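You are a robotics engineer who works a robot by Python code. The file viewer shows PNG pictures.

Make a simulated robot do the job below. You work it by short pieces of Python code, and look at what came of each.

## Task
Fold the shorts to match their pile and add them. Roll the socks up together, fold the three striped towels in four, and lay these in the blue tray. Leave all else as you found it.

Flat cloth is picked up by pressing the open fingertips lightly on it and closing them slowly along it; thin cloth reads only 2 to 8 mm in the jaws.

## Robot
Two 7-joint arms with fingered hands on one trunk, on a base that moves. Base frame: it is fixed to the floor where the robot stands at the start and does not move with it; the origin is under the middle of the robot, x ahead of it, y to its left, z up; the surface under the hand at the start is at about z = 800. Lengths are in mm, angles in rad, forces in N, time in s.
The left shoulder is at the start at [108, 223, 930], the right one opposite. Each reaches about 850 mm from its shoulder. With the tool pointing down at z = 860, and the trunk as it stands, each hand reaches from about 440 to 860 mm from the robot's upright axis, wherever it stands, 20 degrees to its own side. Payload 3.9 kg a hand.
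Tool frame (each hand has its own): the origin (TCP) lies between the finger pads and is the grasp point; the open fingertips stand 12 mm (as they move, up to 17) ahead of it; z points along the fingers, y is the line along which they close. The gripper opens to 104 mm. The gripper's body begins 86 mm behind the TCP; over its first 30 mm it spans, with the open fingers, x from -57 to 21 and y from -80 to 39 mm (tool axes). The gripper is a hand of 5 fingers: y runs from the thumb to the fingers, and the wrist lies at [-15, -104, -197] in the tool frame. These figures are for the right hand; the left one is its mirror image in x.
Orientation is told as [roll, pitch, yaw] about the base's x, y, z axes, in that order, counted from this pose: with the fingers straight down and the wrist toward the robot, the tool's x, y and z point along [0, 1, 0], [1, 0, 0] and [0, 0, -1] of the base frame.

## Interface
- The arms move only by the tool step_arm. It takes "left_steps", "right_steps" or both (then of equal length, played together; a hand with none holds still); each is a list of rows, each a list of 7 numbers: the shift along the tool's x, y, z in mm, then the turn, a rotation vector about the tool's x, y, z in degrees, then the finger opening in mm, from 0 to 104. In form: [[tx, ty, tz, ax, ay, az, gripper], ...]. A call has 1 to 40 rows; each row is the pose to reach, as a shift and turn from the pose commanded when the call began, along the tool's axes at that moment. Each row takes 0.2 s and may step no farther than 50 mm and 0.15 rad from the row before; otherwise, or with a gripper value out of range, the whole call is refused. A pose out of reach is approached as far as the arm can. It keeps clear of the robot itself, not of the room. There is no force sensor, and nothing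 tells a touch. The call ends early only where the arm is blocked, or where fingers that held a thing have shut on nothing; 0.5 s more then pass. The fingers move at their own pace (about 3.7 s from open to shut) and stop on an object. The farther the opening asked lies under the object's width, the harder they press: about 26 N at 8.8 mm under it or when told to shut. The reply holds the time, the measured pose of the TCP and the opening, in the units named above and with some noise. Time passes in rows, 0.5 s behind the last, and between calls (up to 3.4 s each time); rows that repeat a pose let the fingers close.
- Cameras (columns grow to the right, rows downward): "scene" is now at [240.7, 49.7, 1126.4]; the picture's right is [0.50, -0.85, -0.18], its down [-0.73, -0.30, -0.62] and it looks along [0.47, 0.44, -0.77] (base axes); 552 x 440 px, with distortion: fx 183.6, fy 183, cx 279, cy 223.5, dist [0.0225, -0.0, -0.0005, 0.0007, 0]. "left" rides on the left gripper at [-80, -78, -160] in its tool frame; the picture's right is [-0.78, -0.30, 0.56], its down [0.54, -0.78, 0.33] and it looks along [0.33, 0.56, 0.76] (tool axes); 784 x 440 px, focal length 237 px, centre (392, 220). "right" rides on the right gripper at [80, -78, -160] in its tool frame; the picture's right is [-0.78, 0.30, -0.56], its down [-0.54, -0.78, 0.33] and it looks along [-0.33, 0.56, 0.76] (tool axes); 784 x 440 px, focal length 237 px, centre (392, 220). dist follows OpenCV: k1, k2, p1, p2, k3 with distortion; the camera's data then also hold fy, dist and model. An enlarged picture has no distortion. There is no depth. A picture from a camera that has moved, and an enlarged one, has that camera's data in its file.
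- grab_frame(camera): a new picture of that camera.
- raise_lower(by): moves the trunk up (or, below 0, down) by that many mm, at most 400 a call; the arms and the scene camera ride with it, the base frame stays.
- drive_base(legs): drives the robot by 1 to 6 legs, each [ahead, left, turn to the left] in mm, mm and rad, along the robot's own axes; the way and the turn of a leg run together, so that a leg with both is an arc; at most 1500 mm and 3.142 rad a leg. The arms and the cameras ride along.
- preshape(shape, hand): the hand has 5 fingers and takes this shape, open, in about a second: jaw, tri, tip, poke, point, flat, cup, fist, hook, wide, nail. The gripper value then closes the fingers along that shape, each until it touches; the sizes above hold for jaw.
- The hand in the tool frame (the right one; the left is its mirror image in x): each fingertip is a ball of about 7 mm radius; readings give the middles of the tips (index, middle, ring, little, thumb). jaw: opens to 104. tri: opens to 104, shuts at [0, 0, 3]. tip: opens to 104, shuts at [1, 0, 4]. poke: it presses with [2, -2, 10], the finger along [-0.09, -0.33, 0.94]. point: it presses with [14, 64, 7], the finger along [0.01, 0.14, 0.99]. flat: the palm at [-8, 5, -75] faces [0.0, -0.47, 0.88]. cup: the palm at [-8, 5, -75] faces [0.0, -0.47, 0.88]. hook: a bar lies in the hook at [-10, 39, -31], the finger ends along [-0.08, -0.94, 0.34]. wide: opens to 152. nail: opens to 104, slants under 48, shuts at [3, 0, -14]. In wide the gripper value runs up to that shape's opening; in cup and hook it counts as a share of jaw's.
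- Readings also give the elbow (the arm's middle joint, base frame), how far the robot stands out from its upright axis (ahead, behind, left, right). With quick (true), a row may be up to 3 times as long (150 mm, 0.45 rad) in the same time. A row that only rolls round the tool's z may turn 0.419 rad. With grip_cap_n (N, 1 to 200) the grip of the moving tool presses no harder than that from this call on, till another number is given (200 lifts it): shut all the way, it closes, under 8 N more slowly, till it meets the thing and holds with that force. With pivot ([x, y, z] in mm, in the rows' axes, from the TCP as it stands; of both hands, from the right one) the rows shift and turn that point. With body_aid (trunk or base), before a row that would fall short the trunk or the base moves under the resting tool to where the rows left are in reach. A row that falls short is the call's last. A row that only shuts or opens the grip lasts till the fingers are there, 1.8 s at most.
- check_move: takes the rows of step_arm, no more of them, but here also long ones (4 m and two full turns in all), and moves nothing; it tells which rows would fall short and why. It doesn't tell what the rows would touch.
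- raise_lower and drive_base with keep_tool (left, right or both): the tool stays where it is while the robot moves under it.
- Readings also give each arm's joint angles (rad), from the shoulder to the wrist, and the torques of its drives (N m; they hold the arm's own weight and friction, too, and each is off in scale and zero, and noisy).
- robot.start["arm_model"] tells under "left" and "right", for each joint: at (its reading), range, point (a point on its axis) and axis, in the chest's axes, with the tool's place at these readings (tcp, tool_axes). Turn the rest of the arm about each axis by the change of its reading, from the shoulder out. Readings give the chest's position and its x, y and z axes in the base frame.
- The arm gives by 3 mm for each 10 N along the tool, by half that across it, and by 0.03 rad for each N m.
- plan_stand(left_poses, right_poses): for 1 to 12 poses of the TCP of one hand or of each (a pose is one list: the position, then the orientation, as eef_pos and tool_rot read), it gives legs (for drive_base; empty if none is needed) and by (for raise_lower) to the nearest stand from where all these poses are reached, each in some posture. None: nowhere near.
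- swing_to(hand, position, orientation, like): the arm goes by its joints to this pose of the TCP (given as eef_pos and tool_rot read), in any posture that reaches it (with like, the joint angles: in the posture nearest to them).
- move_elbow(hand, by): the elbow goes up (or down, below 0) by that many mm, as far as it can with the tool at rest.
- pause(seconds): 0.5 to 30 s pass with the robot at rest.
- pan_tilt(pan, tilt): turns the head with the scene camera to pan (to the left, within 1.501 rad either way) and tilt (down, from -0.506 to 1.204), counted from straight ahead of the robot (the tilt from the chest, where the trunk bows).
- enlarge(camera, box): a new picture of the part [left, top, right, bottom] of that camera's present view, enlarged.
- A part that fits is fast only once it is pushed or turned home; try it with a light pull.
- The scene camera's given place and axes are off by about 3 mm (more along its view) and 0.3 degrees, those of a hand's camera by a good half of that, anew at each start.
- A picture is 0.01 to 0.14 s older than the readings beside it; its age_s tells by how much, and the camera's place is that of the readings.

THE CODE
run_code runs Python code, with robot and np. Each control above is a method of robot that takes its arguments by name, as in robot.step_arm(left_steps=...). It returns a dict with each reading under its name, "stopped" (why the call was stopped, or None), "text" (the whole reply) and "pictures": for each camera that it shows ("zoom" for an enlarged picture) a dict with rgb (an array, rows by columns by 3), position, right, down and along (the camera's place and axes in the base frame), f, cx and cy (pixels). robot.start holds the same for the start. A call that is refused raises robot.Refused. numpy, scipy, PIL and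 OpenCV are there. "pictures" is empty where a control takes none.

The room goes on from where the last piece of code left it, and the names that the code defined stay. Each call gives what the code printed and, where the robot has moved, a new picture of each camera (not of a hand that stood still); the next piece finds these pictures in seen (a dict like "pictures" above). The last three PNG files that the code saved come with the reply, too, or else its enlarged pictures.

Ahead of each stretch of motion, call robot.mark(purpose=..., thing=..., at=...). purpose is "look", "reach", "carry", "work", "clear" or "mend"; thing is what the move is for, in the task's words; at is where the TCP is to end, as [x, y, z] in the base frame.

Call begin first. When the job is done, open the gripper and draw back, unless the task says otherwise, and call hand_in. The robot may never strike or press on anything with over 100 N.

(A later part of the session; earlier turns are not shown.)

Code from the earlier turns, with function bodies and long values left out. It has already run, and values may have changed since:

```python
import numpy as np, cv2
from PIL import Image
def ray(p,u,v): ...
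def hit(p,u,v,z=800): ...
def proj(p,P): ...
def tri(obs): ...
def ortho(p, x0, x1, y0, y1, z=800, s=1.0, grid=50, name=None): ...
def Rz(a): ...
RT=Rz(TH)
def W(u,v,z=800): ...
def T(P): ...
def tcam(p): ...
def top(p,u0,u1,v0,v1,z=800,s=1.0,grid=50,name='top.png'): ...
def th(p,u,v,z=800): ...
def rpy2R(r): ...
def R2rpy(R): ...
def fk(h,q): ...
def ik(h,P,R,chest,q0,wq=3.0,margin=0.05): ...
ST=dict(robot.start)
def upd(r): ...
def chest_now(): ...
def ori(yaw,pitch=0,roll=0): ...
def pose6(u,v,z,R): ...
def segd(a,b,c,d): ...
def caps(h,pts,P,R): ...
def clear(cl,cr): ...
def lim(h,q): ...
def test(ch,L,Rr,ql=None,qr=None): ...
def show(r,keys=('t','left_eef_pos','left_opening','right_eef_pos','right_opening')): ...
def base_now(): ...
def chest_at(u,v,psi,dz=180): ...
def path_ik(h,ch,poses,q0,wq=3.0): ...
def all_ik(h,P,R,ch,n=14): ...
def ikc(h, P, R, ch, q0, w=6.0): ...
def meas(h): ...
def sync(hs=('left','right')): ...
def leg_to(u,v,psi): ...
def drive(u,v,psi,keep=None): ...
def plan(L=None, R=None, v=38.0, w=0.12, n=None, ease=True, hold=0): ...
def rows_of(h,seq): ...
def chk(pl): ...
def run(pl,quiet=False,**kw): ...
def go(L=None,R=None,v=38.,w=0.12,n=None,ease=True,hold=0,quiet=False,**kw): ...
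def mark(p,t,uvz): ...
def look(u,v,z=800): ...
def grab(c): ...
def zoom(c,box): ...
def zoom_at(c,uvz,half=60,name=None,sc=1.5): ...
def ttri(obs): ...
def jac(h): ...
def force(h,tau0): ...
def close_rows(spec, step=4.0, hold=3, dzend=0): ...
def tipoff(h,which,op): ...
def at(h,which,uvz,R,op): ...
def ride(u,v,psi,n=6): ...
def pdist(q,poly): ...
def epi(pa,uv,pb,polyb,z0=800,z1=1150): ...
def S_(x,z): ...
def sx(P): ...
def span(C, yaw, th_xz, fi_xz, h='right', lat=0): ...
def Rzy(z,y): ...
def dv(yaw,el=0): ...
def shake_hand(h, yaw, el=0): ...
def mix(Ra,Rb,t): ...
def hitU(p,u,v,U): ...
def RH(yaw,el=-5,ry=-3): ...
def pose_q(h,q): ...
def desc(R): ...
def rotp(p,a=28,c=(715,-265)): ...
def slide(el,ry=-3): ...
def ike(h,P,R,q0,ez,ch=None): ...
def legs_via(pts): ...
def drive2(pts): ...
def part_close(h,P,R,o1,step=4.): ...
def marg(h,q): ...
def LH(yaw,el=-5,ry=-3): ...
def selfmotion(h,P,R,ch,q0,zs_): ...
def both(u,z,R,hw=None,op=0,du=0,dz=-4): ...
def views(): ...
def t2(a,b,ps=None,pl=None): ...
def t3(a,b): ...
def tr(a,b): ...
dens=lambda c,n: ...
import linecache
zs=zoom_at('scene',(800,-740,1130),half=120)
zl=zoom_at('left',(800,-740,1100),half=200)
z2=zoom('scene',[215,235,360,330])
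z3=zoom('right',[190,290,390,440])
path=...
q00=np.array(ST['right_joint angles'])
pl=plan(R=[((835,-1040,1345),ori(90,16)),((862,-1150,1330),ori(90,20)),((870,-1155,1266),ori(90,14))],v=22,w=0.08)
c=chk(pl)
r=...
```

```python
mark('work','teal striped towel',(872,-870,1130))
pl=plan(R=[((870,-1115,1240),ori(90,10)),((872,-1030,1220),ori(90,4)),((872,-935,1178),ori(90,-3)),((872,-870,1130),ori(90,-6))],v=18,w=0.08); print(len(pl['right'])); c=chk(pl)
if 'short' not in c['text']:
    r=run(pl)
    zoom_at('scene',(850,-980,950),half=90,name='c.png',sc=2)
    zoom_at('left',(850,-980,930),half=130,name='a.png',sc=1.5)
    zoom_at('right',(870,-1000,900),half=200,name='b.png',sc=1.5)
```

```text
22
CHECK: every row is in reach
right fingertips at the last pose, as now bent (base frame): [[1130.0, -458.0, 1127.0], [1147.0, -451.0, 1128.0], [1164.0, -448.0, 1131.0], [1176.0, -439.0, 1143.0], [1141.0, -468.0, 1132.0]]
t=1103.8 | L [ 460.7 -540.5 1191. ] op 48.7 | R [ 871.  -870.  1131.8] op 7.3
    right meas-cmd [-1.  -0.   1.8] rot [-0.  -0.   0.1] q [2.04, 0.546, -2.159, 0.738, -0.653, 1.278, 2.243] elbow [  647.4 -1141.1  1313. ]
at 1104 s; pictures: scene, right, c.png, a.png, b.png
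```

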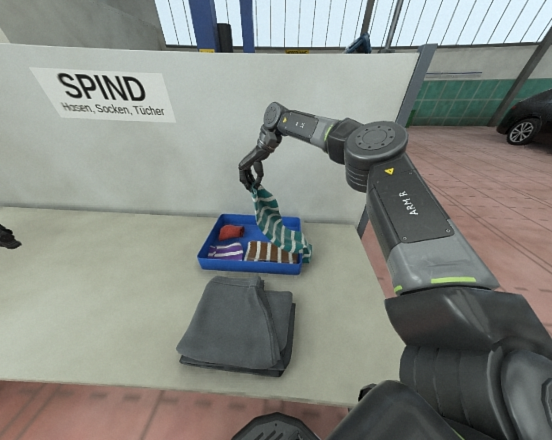

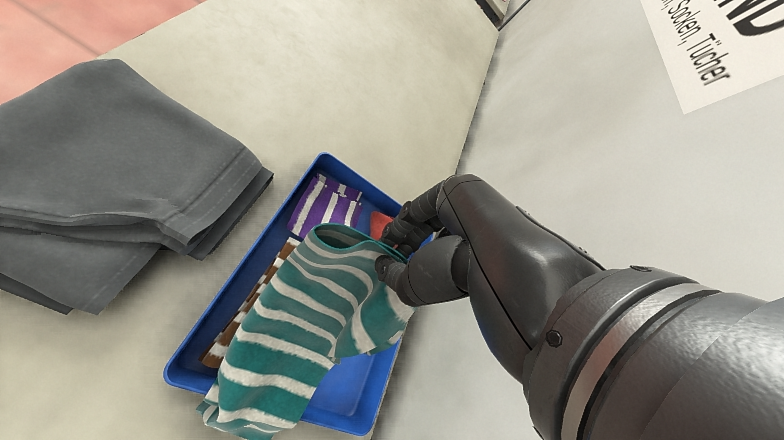

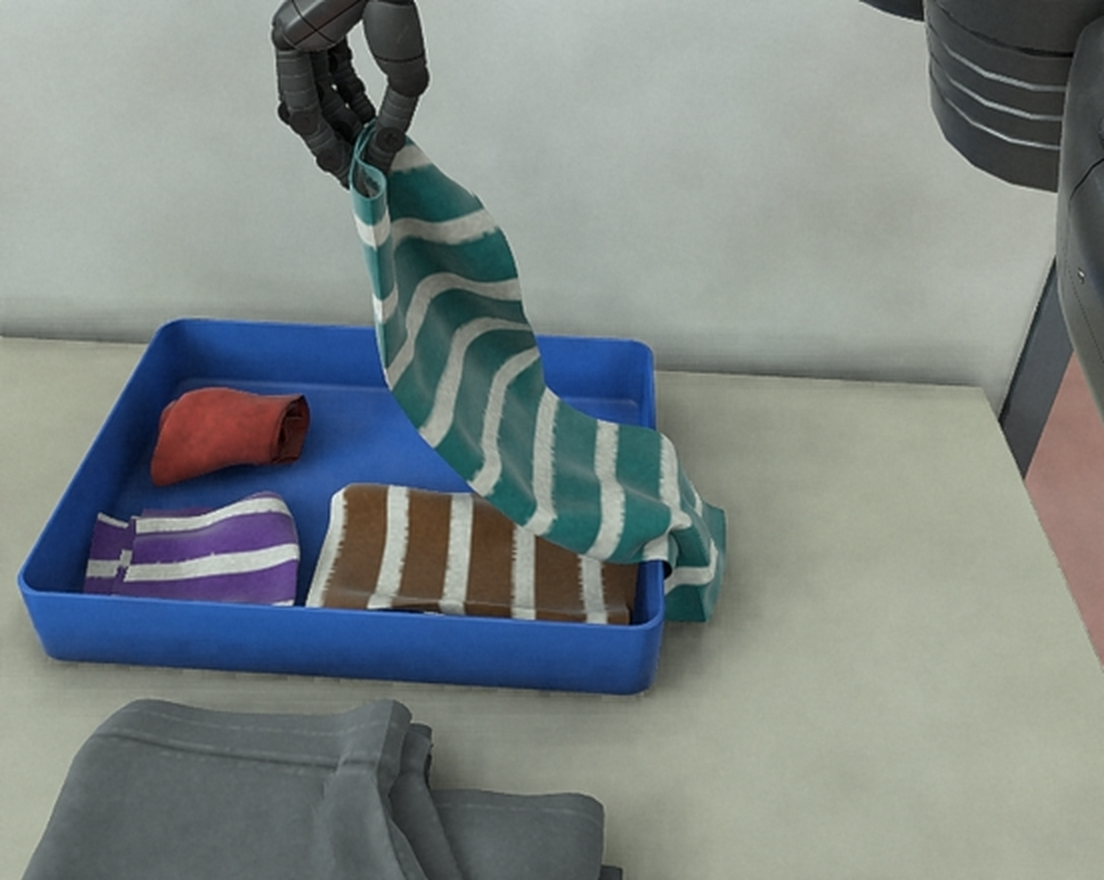

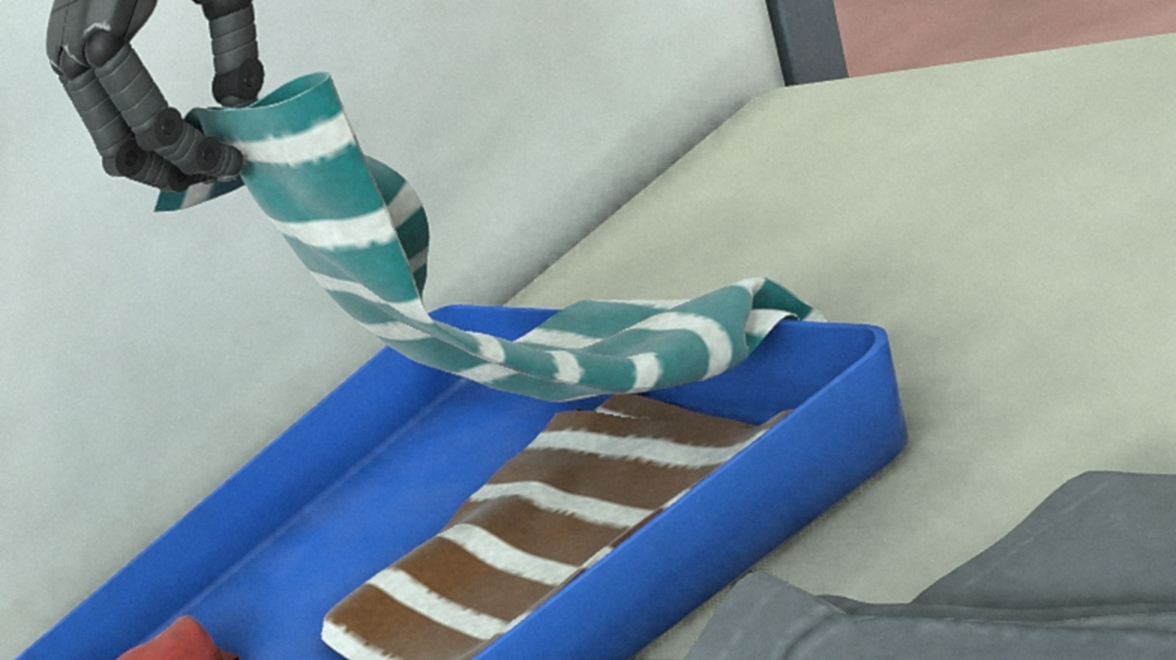

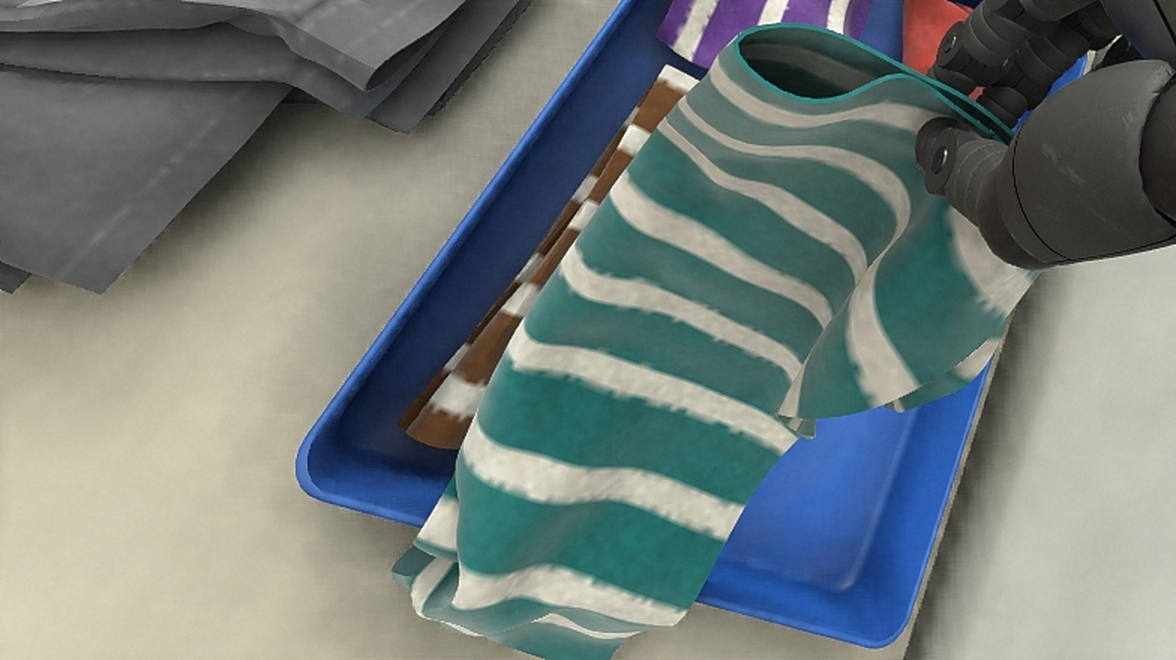

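```python
mark('work','teal striped towel',(872,-790,1050))
pl=plan(R=[((872,-835,1100),ori(90,-7)),((872,-790,1050),ori(90,-8))],v=14,w=0.08); print(len(pl['right'])); c=chk(pl)
def views(u=850,v=-950,z=880,hs=70,hl=110,hr=200):
    a=zoom_at('scene',(u,v,z),half=hs,name='c.png',sc=2)
    b=zoom_at('left',(u,v,z),half=hl,name='a.png',sc=1.5)
    c=zoom_at('right',(u+20,v,z-20),half=hr,name='b.png',sc=1.5)
    return a,b,c
if 'short' not in c['text']:
    r=run(pl); zs,zl,zr=views()
```

```text
11
CHECK: every row is in reach
right fingertips at the last pose, as now bent (base frame): [[1099.0, -384.0, 1046.0], [1116.0, -377.0, 1047.0], [1133.0, -374.0, 1051.0], [1145.0, -364.0, 1063.0], [1110.0, -394.0, 1052.0]]
t=1107.3 | L [ 460.4 -540.2 1190.9] op 48.7 | R [ 871.9 -790.4 1051.9] op 7.3
    right meas-cmd [-0.1 -0.4  1.9] rot [0.3 0.2 0.1] q [1.794, 0.279, -2.117, 0.377, -0.632, 1.265, 2.182] elbow [  638.8 -1045.3  1251. ]
at 1107 s; pictures: scene, right, c.png, a.png, b.png
```

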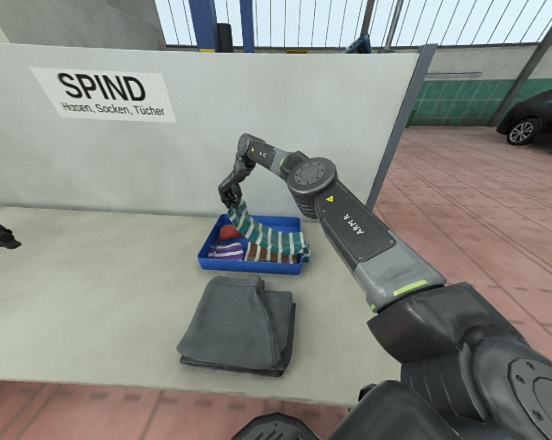

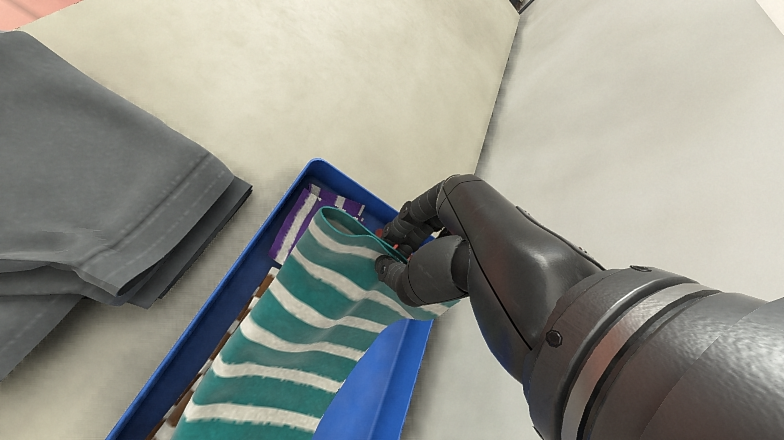

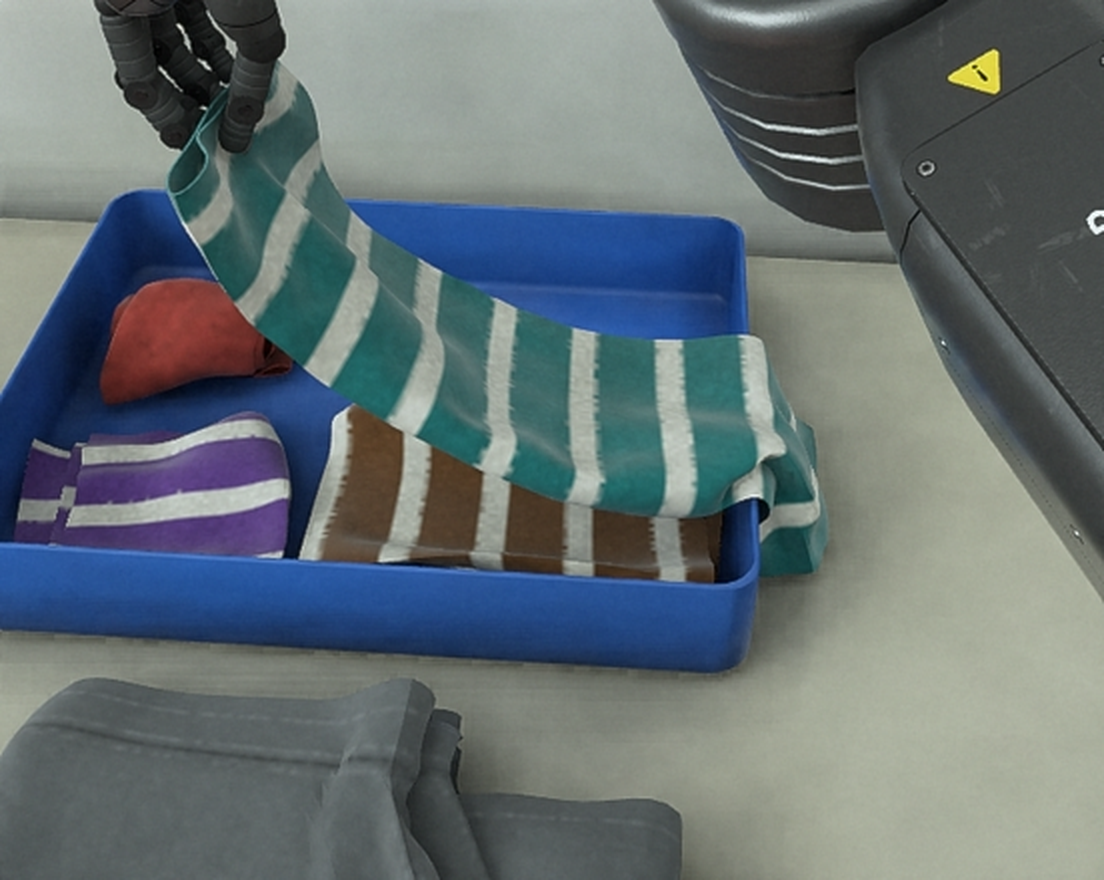

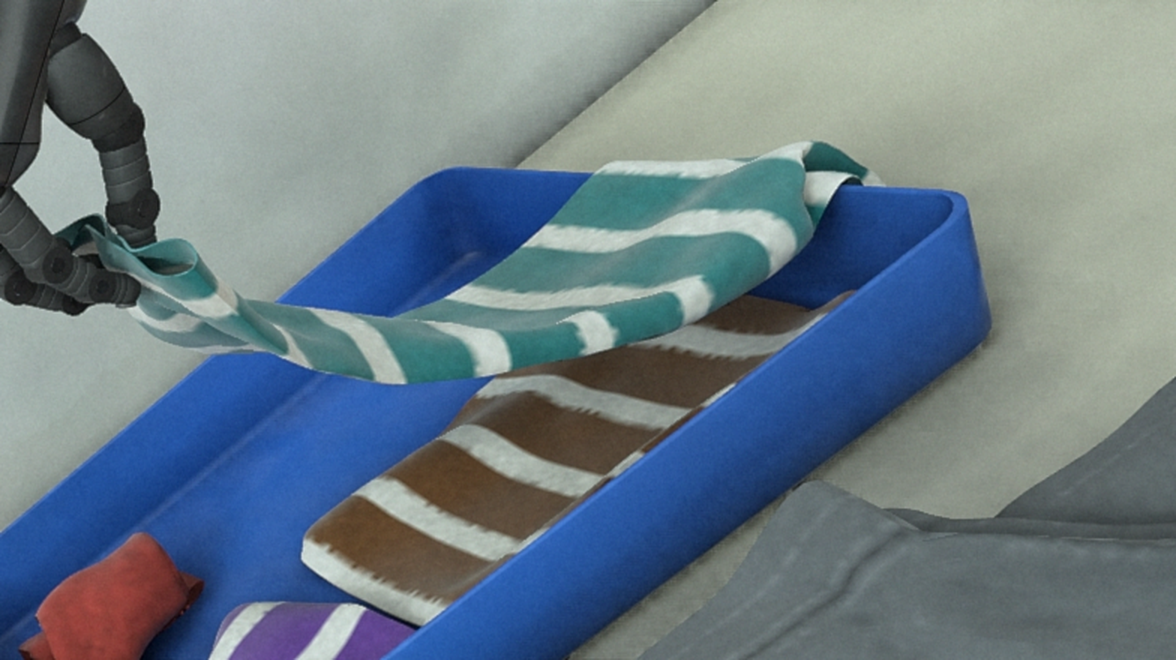

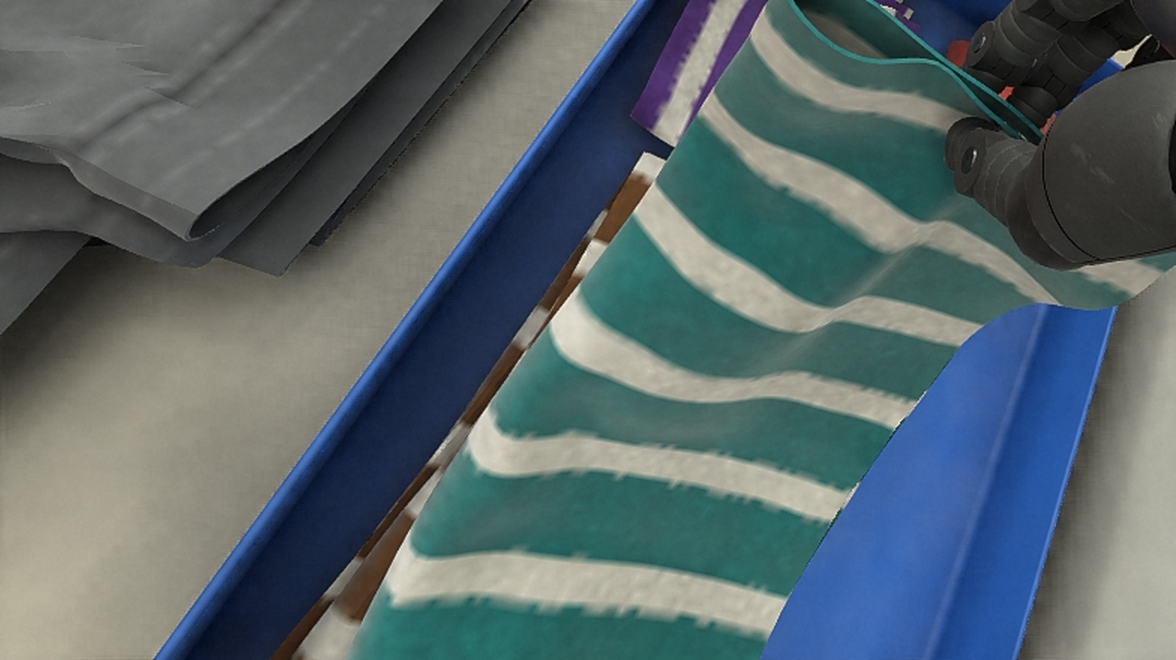

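```python
ch=chest_now(); q=np.array(ST['right_joint angles'])
for p,R in[((872,-740,1015),ori(90,0)),((872,-690,985),ori(90,8)),((872,-660,975),ori(90,12)),((872,-690,985),ori(86,4))]:
    q_,e,pts=ikc('right',W(*p),R,ch,q); print(p,np.round(q_,2),round(e,1))
pl=plan(R=[((872,-735,1010),ori(90,0))],v=11,w=0.08); print(len(pl['right'])); c=chk(pl)
ref=zoom('scene',[190,205,320,285])
```

```text
(872, -740, 1015) [ 1.6  0.2 -1.3  0.2 -1.3  1.2  2.1] 4.0
(872, -690, 985) [ 1.5  0.1 -1.3  0.2 -1.1  1.1  2. ] 14.3
(872, -660, 975) [ 1.5  0.1 -1.3  0.1 -1.1  1.   2. ] 23.5
(872, -690, 985) [ 1.5  0.1 -1.3  0.2 -1.3  1.1  2.2] 13.9
9
CHECK: right hand would fall short: row 7, 8, 9 (row 7: the arm is stretched; short by 9.0 mm and 0.017 rad; the last pose is in reach with the trunk moved by -50.0 mm; with body_aid the robot looks for a place from which the rows are in reach)
right fingertips at the last pose, as now bent (base frame): [[1078.0, -333.0, 1008.0], [1094.0, -326.0, 1009.0], [1112.0, -324.0, 1012.0], [1125.0, -315.0, 1024.0], [1089.0, -343.0, 1012.0]]
at 1107 s; pictures: scene, 1633_zoom.png
```

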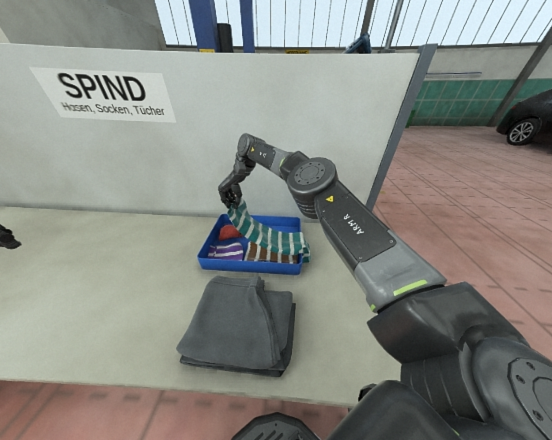

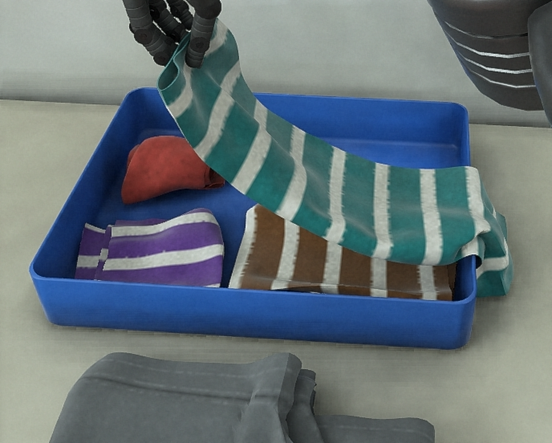

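```python
mark('work','teal striped towel',(872,-730,980))
r=robot.raise_lower(by=-75); upd(r); show(r); sync(); print(r.get('stopped'))
print(T(meas('right')[0]),np.round(RT.T@meas('right')[1],2),ST['right_joint angles'])
ch=chest_now(); q=np.array(ST['right_joint angles'])
for p,R in[((872,-730,980),ori(90,-3)),((872,-690,975),ori(90,3)),((872,-660,975),ori(90,8))]:
    q_,e,pts=ikc('right',W(*p),R,ch,q); print(p,np.round(q_,2),round(e,1))
pl=plan(R=[((872,-730,978),ori(90,-3))],v=11,w=0.08); print(len(pl['right'])); c=chk(pl)
if 'short' not in c['text']:
    r=run(pl)
zs,zl,zr=views(v=-900)
```

```text
t=1108.8 | L [ 460.6 -540.6 1118.1] op 48.7 | R [ 871.6 -791.1  978.5] op 7.3
None
[ 871.6 -791.1  978.5] [[-1.  -0.  -0. ]
 [ 0.   1.  -0.1]
 [ 0.  -0.1 -1. ]] [1.847, 0.435, -1.817, 0.66, -0.981, 1.234, 2.354]
(872, -730, 980) [ 1.7  0.2 -1.4  0.3 -1.3  1.3  2.2] 1.8
(872, -690, 975) [ 1.7  0.1 -1.3  0.2 -1.3  1.2  2.2] 8.2
(872, -660, 975) [ 1.7  0.1 -1.3  0.2 -1.2  1.1  2.1] 13.9
8
CHECK: every row is in reach
right fingertips at the last pose, as now bent (base frame): [[1076.0, -327.0, 972.0], [1092.0, -320.0, 973.0], [1110.0, -318.0, 976.0], [1122.0, -309.0, 988.0], [1087.0, -337.0, 976.0]]
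t=1111.4 | L [ 460.4 -540.  1115.9] op 48.7 | R [ 872.3 -728.9  976.2] op 7.3
    right meas-cmd [ 0.3  1.1 -1.8] rot [-0.  -0.1  0. ] q [1.77, 0.168, -1.744, 0.218, -0.923, 1.278, 2.194] elbow [ 638.  -998.3 1154. ]
at 1113 s; pictures: scene, right, left, c.png, a.png, b.png
```

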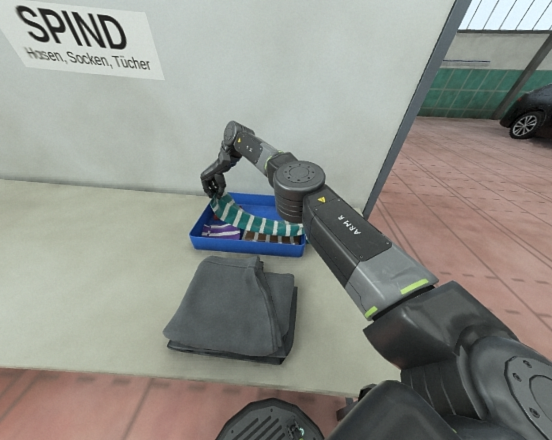

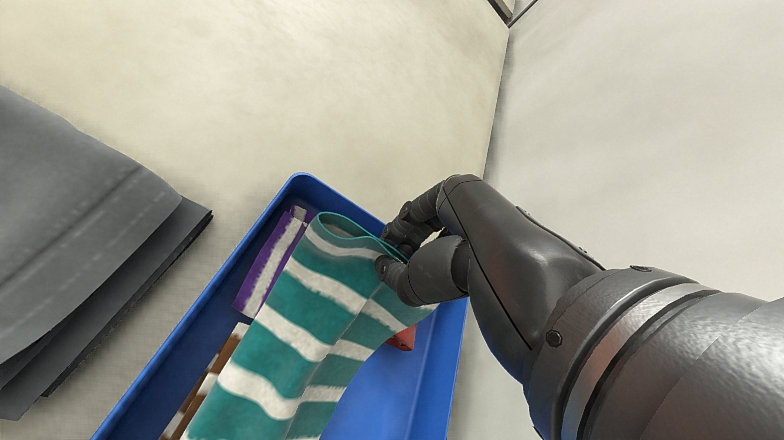

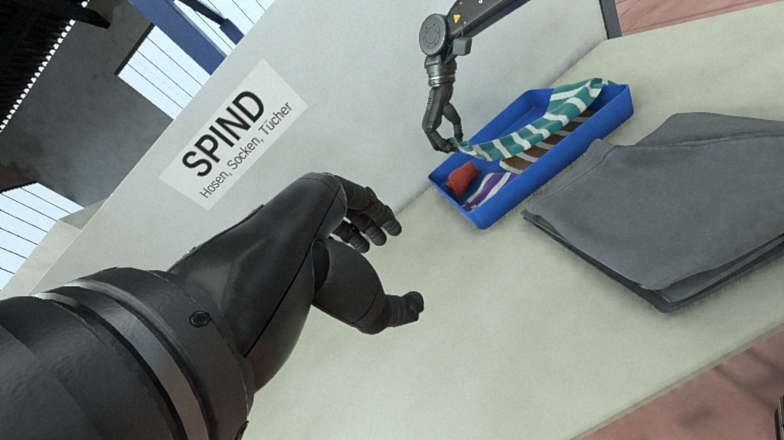

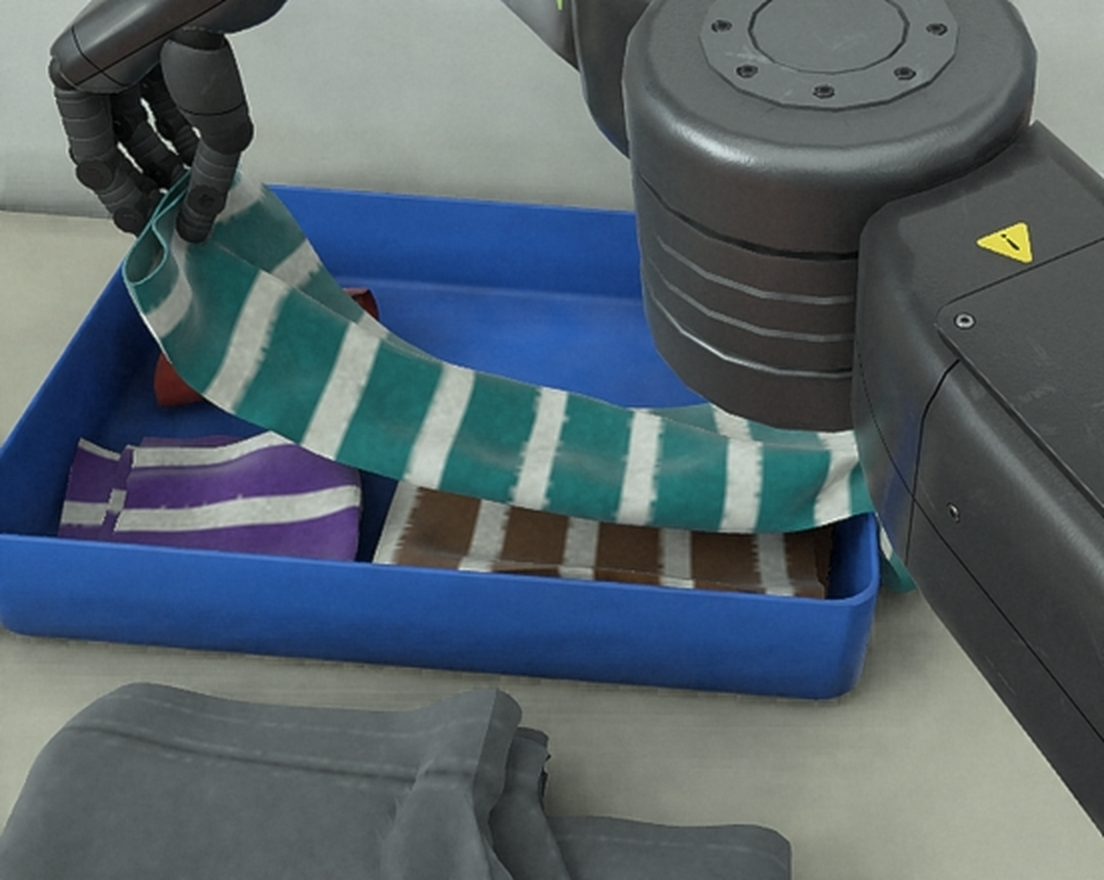

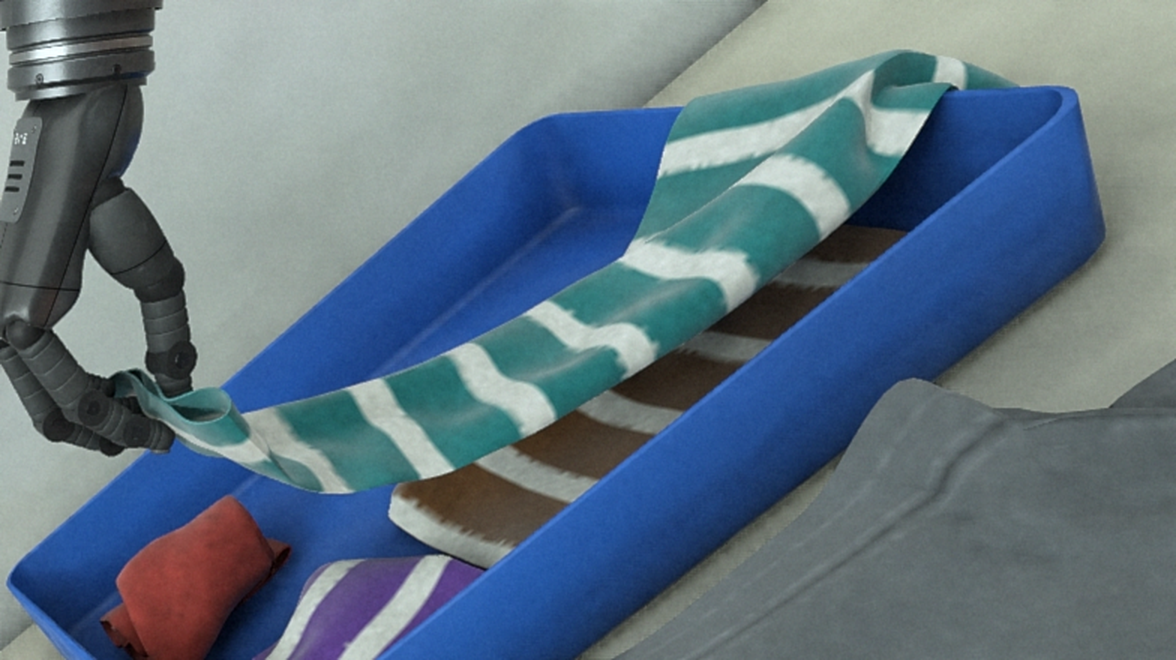

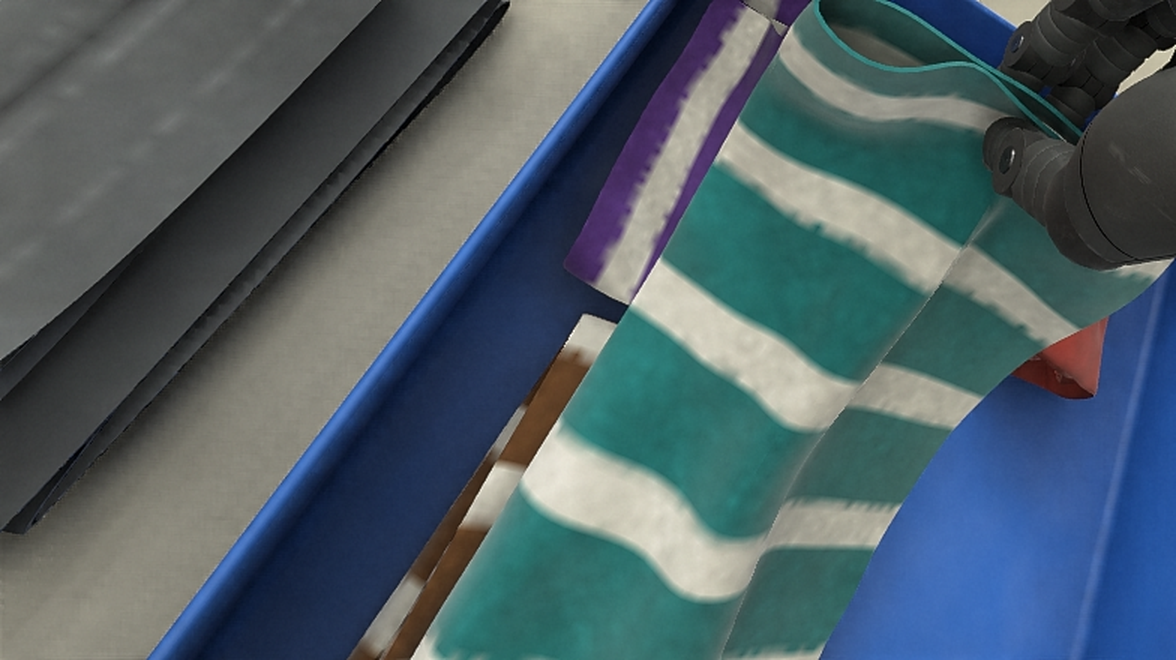

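```python
mark('work','teal striped towel',(872,-670,976))
u,v,psi=base_now()
r=drive(u,v+58,psi)
zs,zl,zr=views(v=-880,hl=130)
```

```text
t=1114.4 | L [ 461.4 -482.2 1115.8] op 48.7 | R [ 873.5 -671.4  975.9] op 7.3
base [ 194.5 -941.9   36.2]
at 1115 s; pictures: scene, right, left, c.png, a.png, b.png
```

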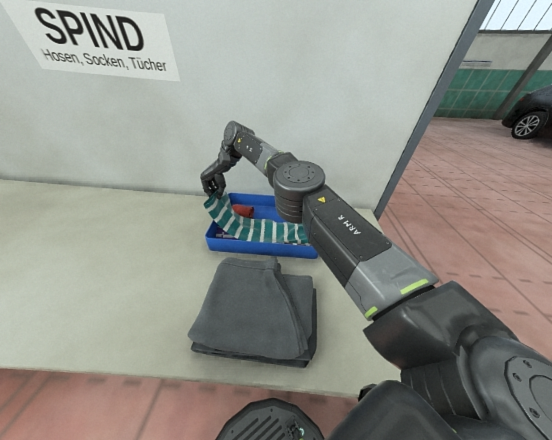

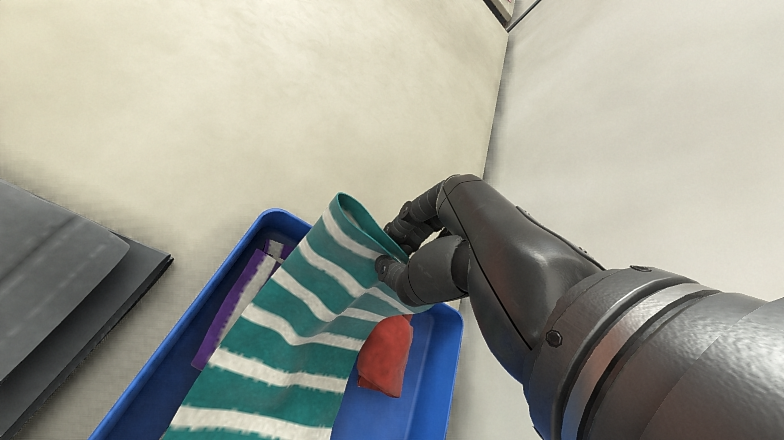

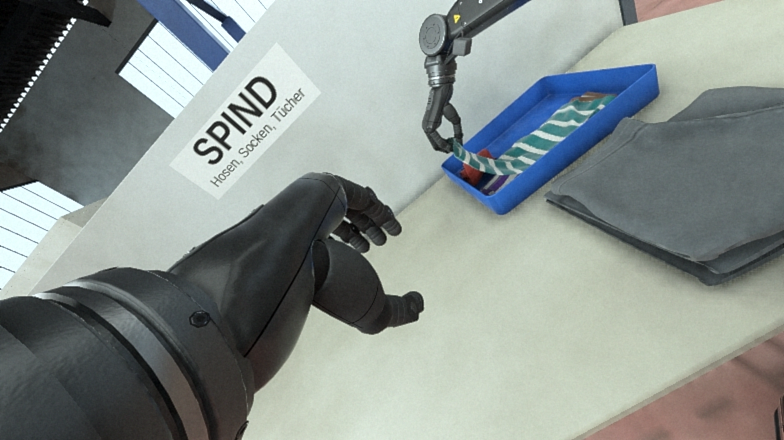

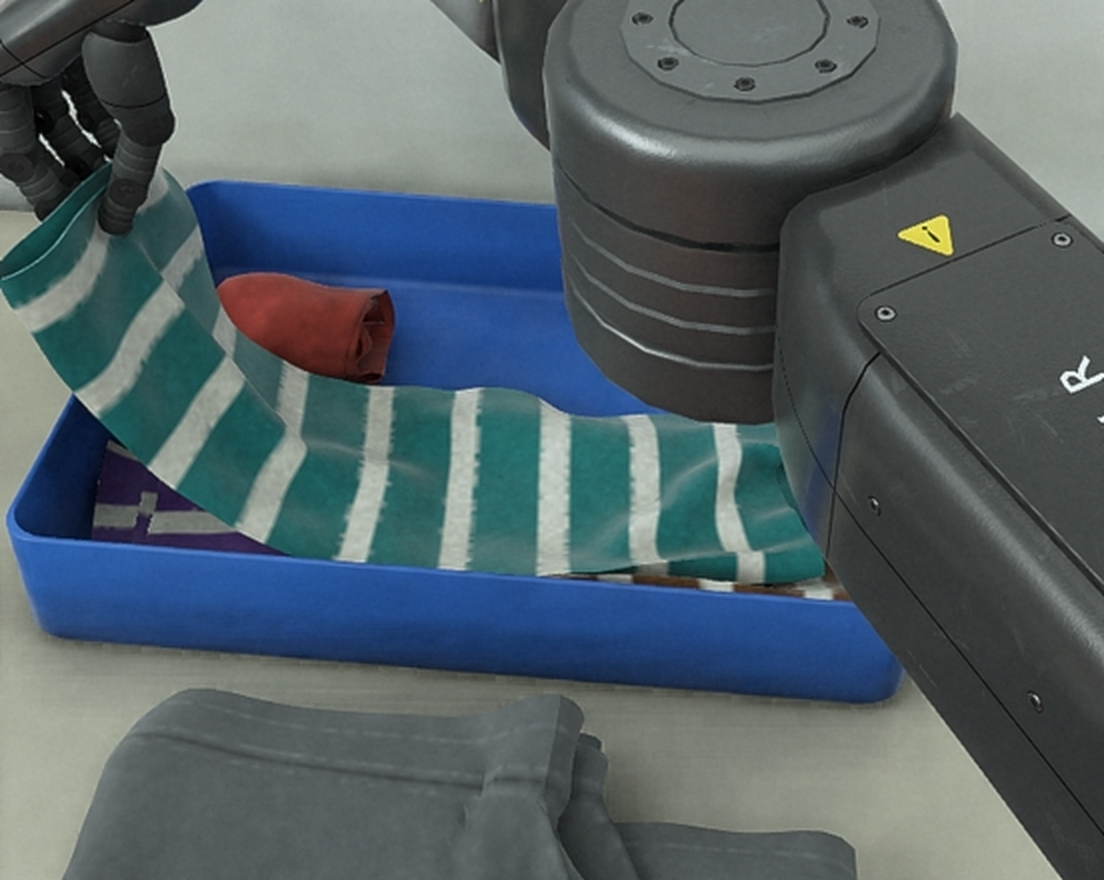

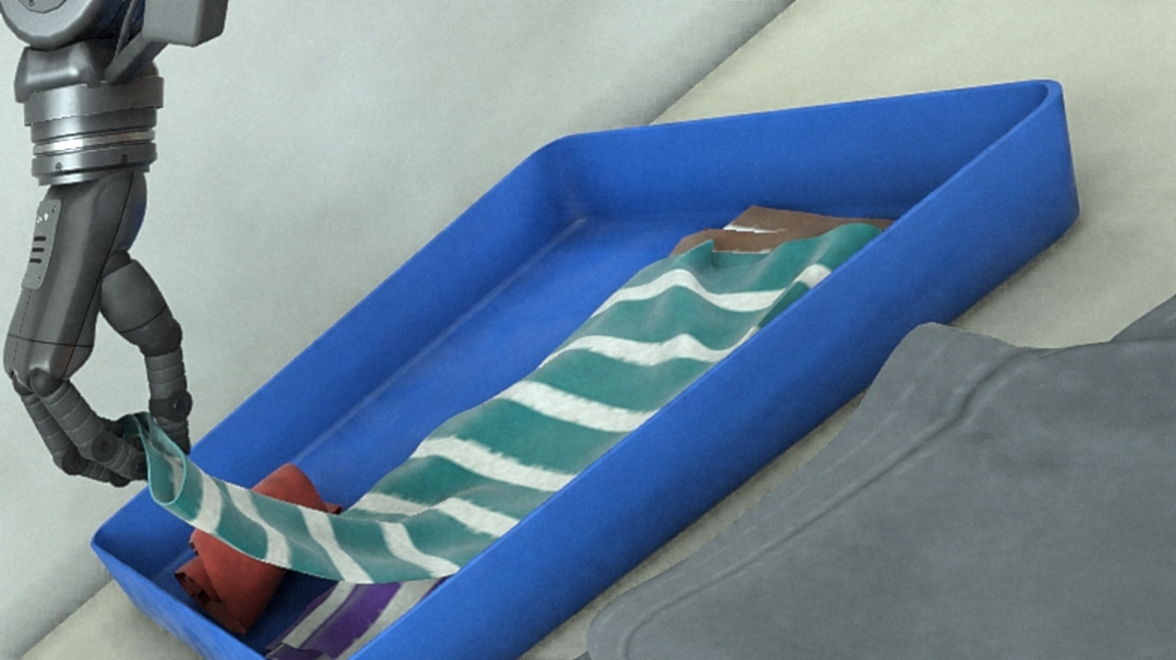

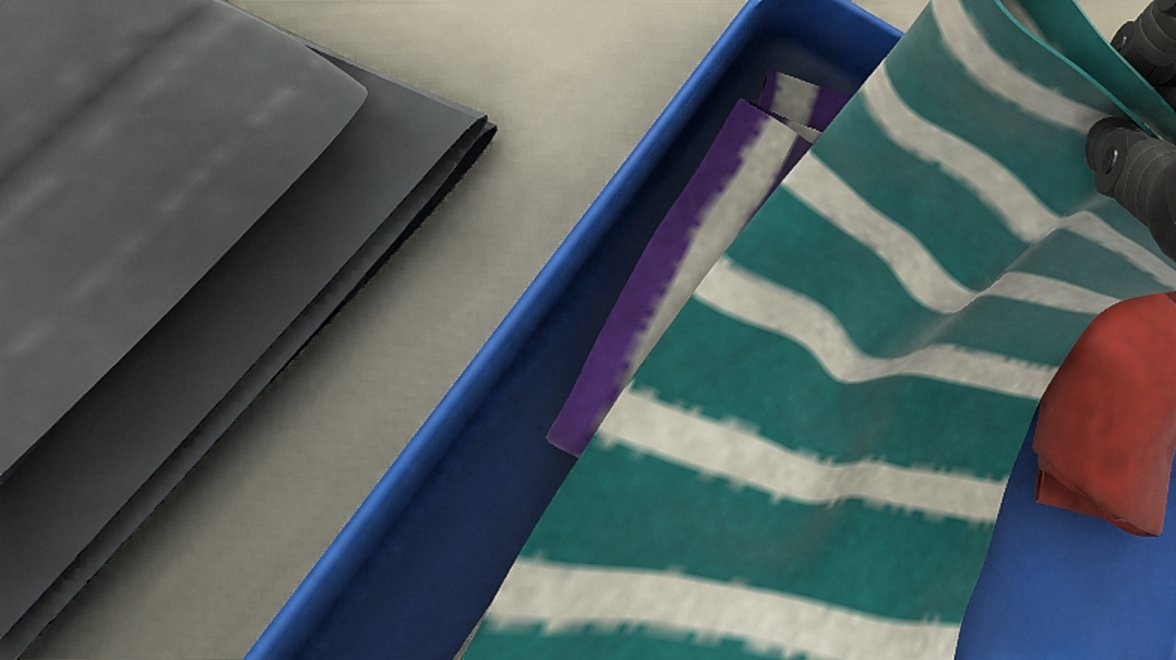

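```python
zl2=zoom('left',[545,80,635,135]); Image.fromarray(zl2['rgb']).resize((1176,660),Image.LANCZOS).save('a.png')
zs2=zoom('scene',[262,210,322,258]); Image.fromarray(zs2['rgb']).resize((1104,880),Image.LANCZOS).save('c.png')
zs3=zoom('scene',[200,185,330,275]); top(zs3,740,1120,-1090,-600,z=825,s=2.4,name='b.png')
```

```text
at 1115 s; pictures: a.png, c.png, b.png
```

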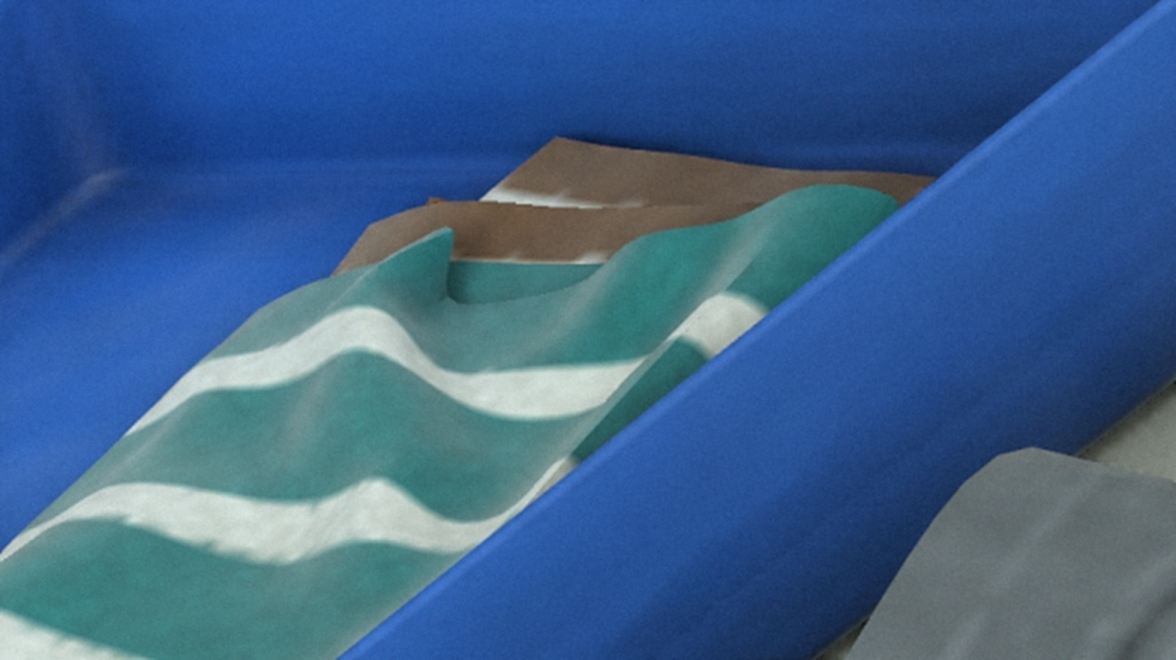

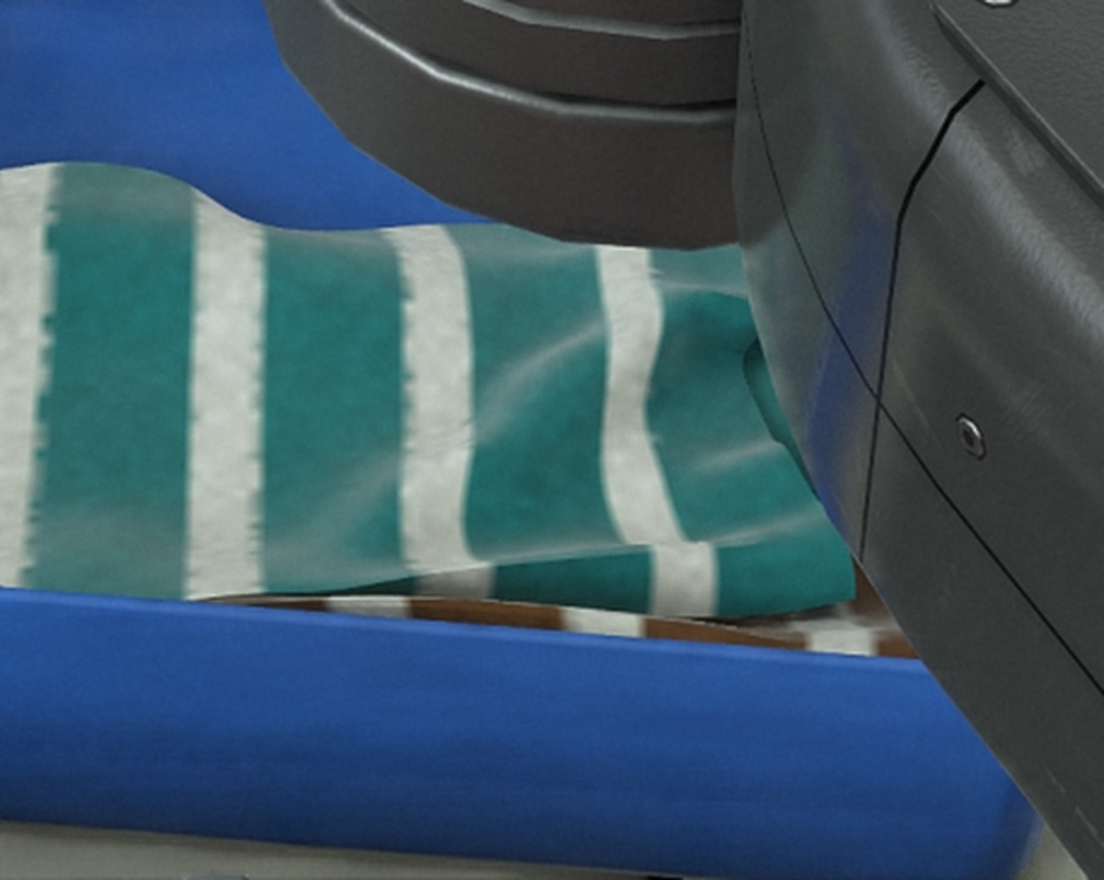

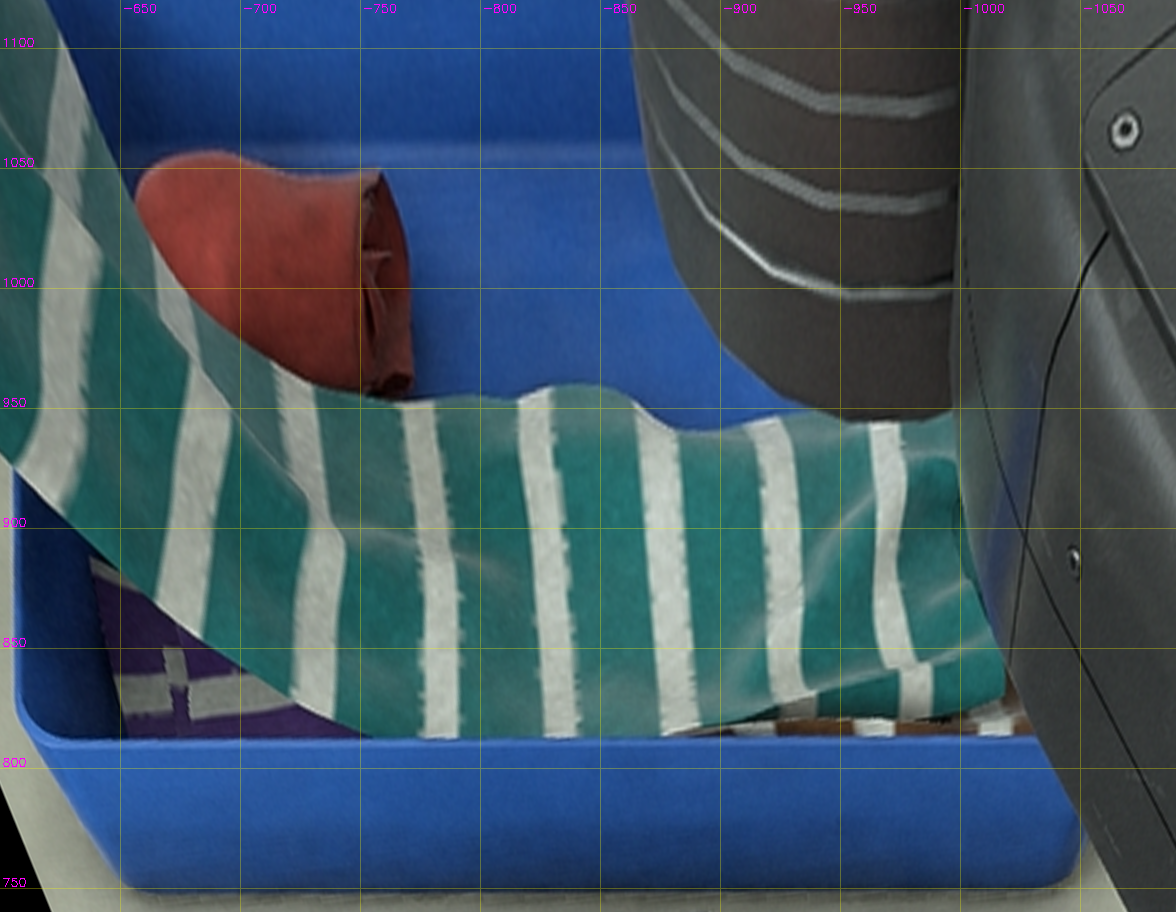

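```python
mark('work','teal striped towel',(876,-930,925))
pl=plan(R=[((872,-720,1002),ori(91,-3)),((872,-790,1010),ori(92,-2)),((874,-868,984),ori(92,2)),((876,-930,925),ori(92,6))],v=17,w=0.08); print(len(pl['right'])); c=chk(pl)
if 'short' not in c['text']:
    r=run(pl); zs,zl,zr=views(v=-890,z=860,hs=55,hl=90)
```

```text
21
CHECK: every row is in reach
right fingertips at the last pose, as now bent (base frame): [[1156.0, -511.0, 922.0], [1172.0, -503.0, 923.0], [1190.0, -501.0, 925.0], [1203.0, -493.0, 937.0], [1167.0, -521.0, 924.0]]
t=1120.3 | L [ 462.3 -483.6 1116. ] op 48.7 | R [ 875.2 -929.5  924.4] op 7.3
    right meas-cmd [-0.8  0.5 -0.6] rot [-0.   0.2 -0.1] q [1.719, 1.117, -1.702, 1.216, -0.874, 1.073, 2.073] elbow [  653.8 -1239.2  1128. ]
at 1121 s; pictures: scene, right, c.png, a.png, b.png
```

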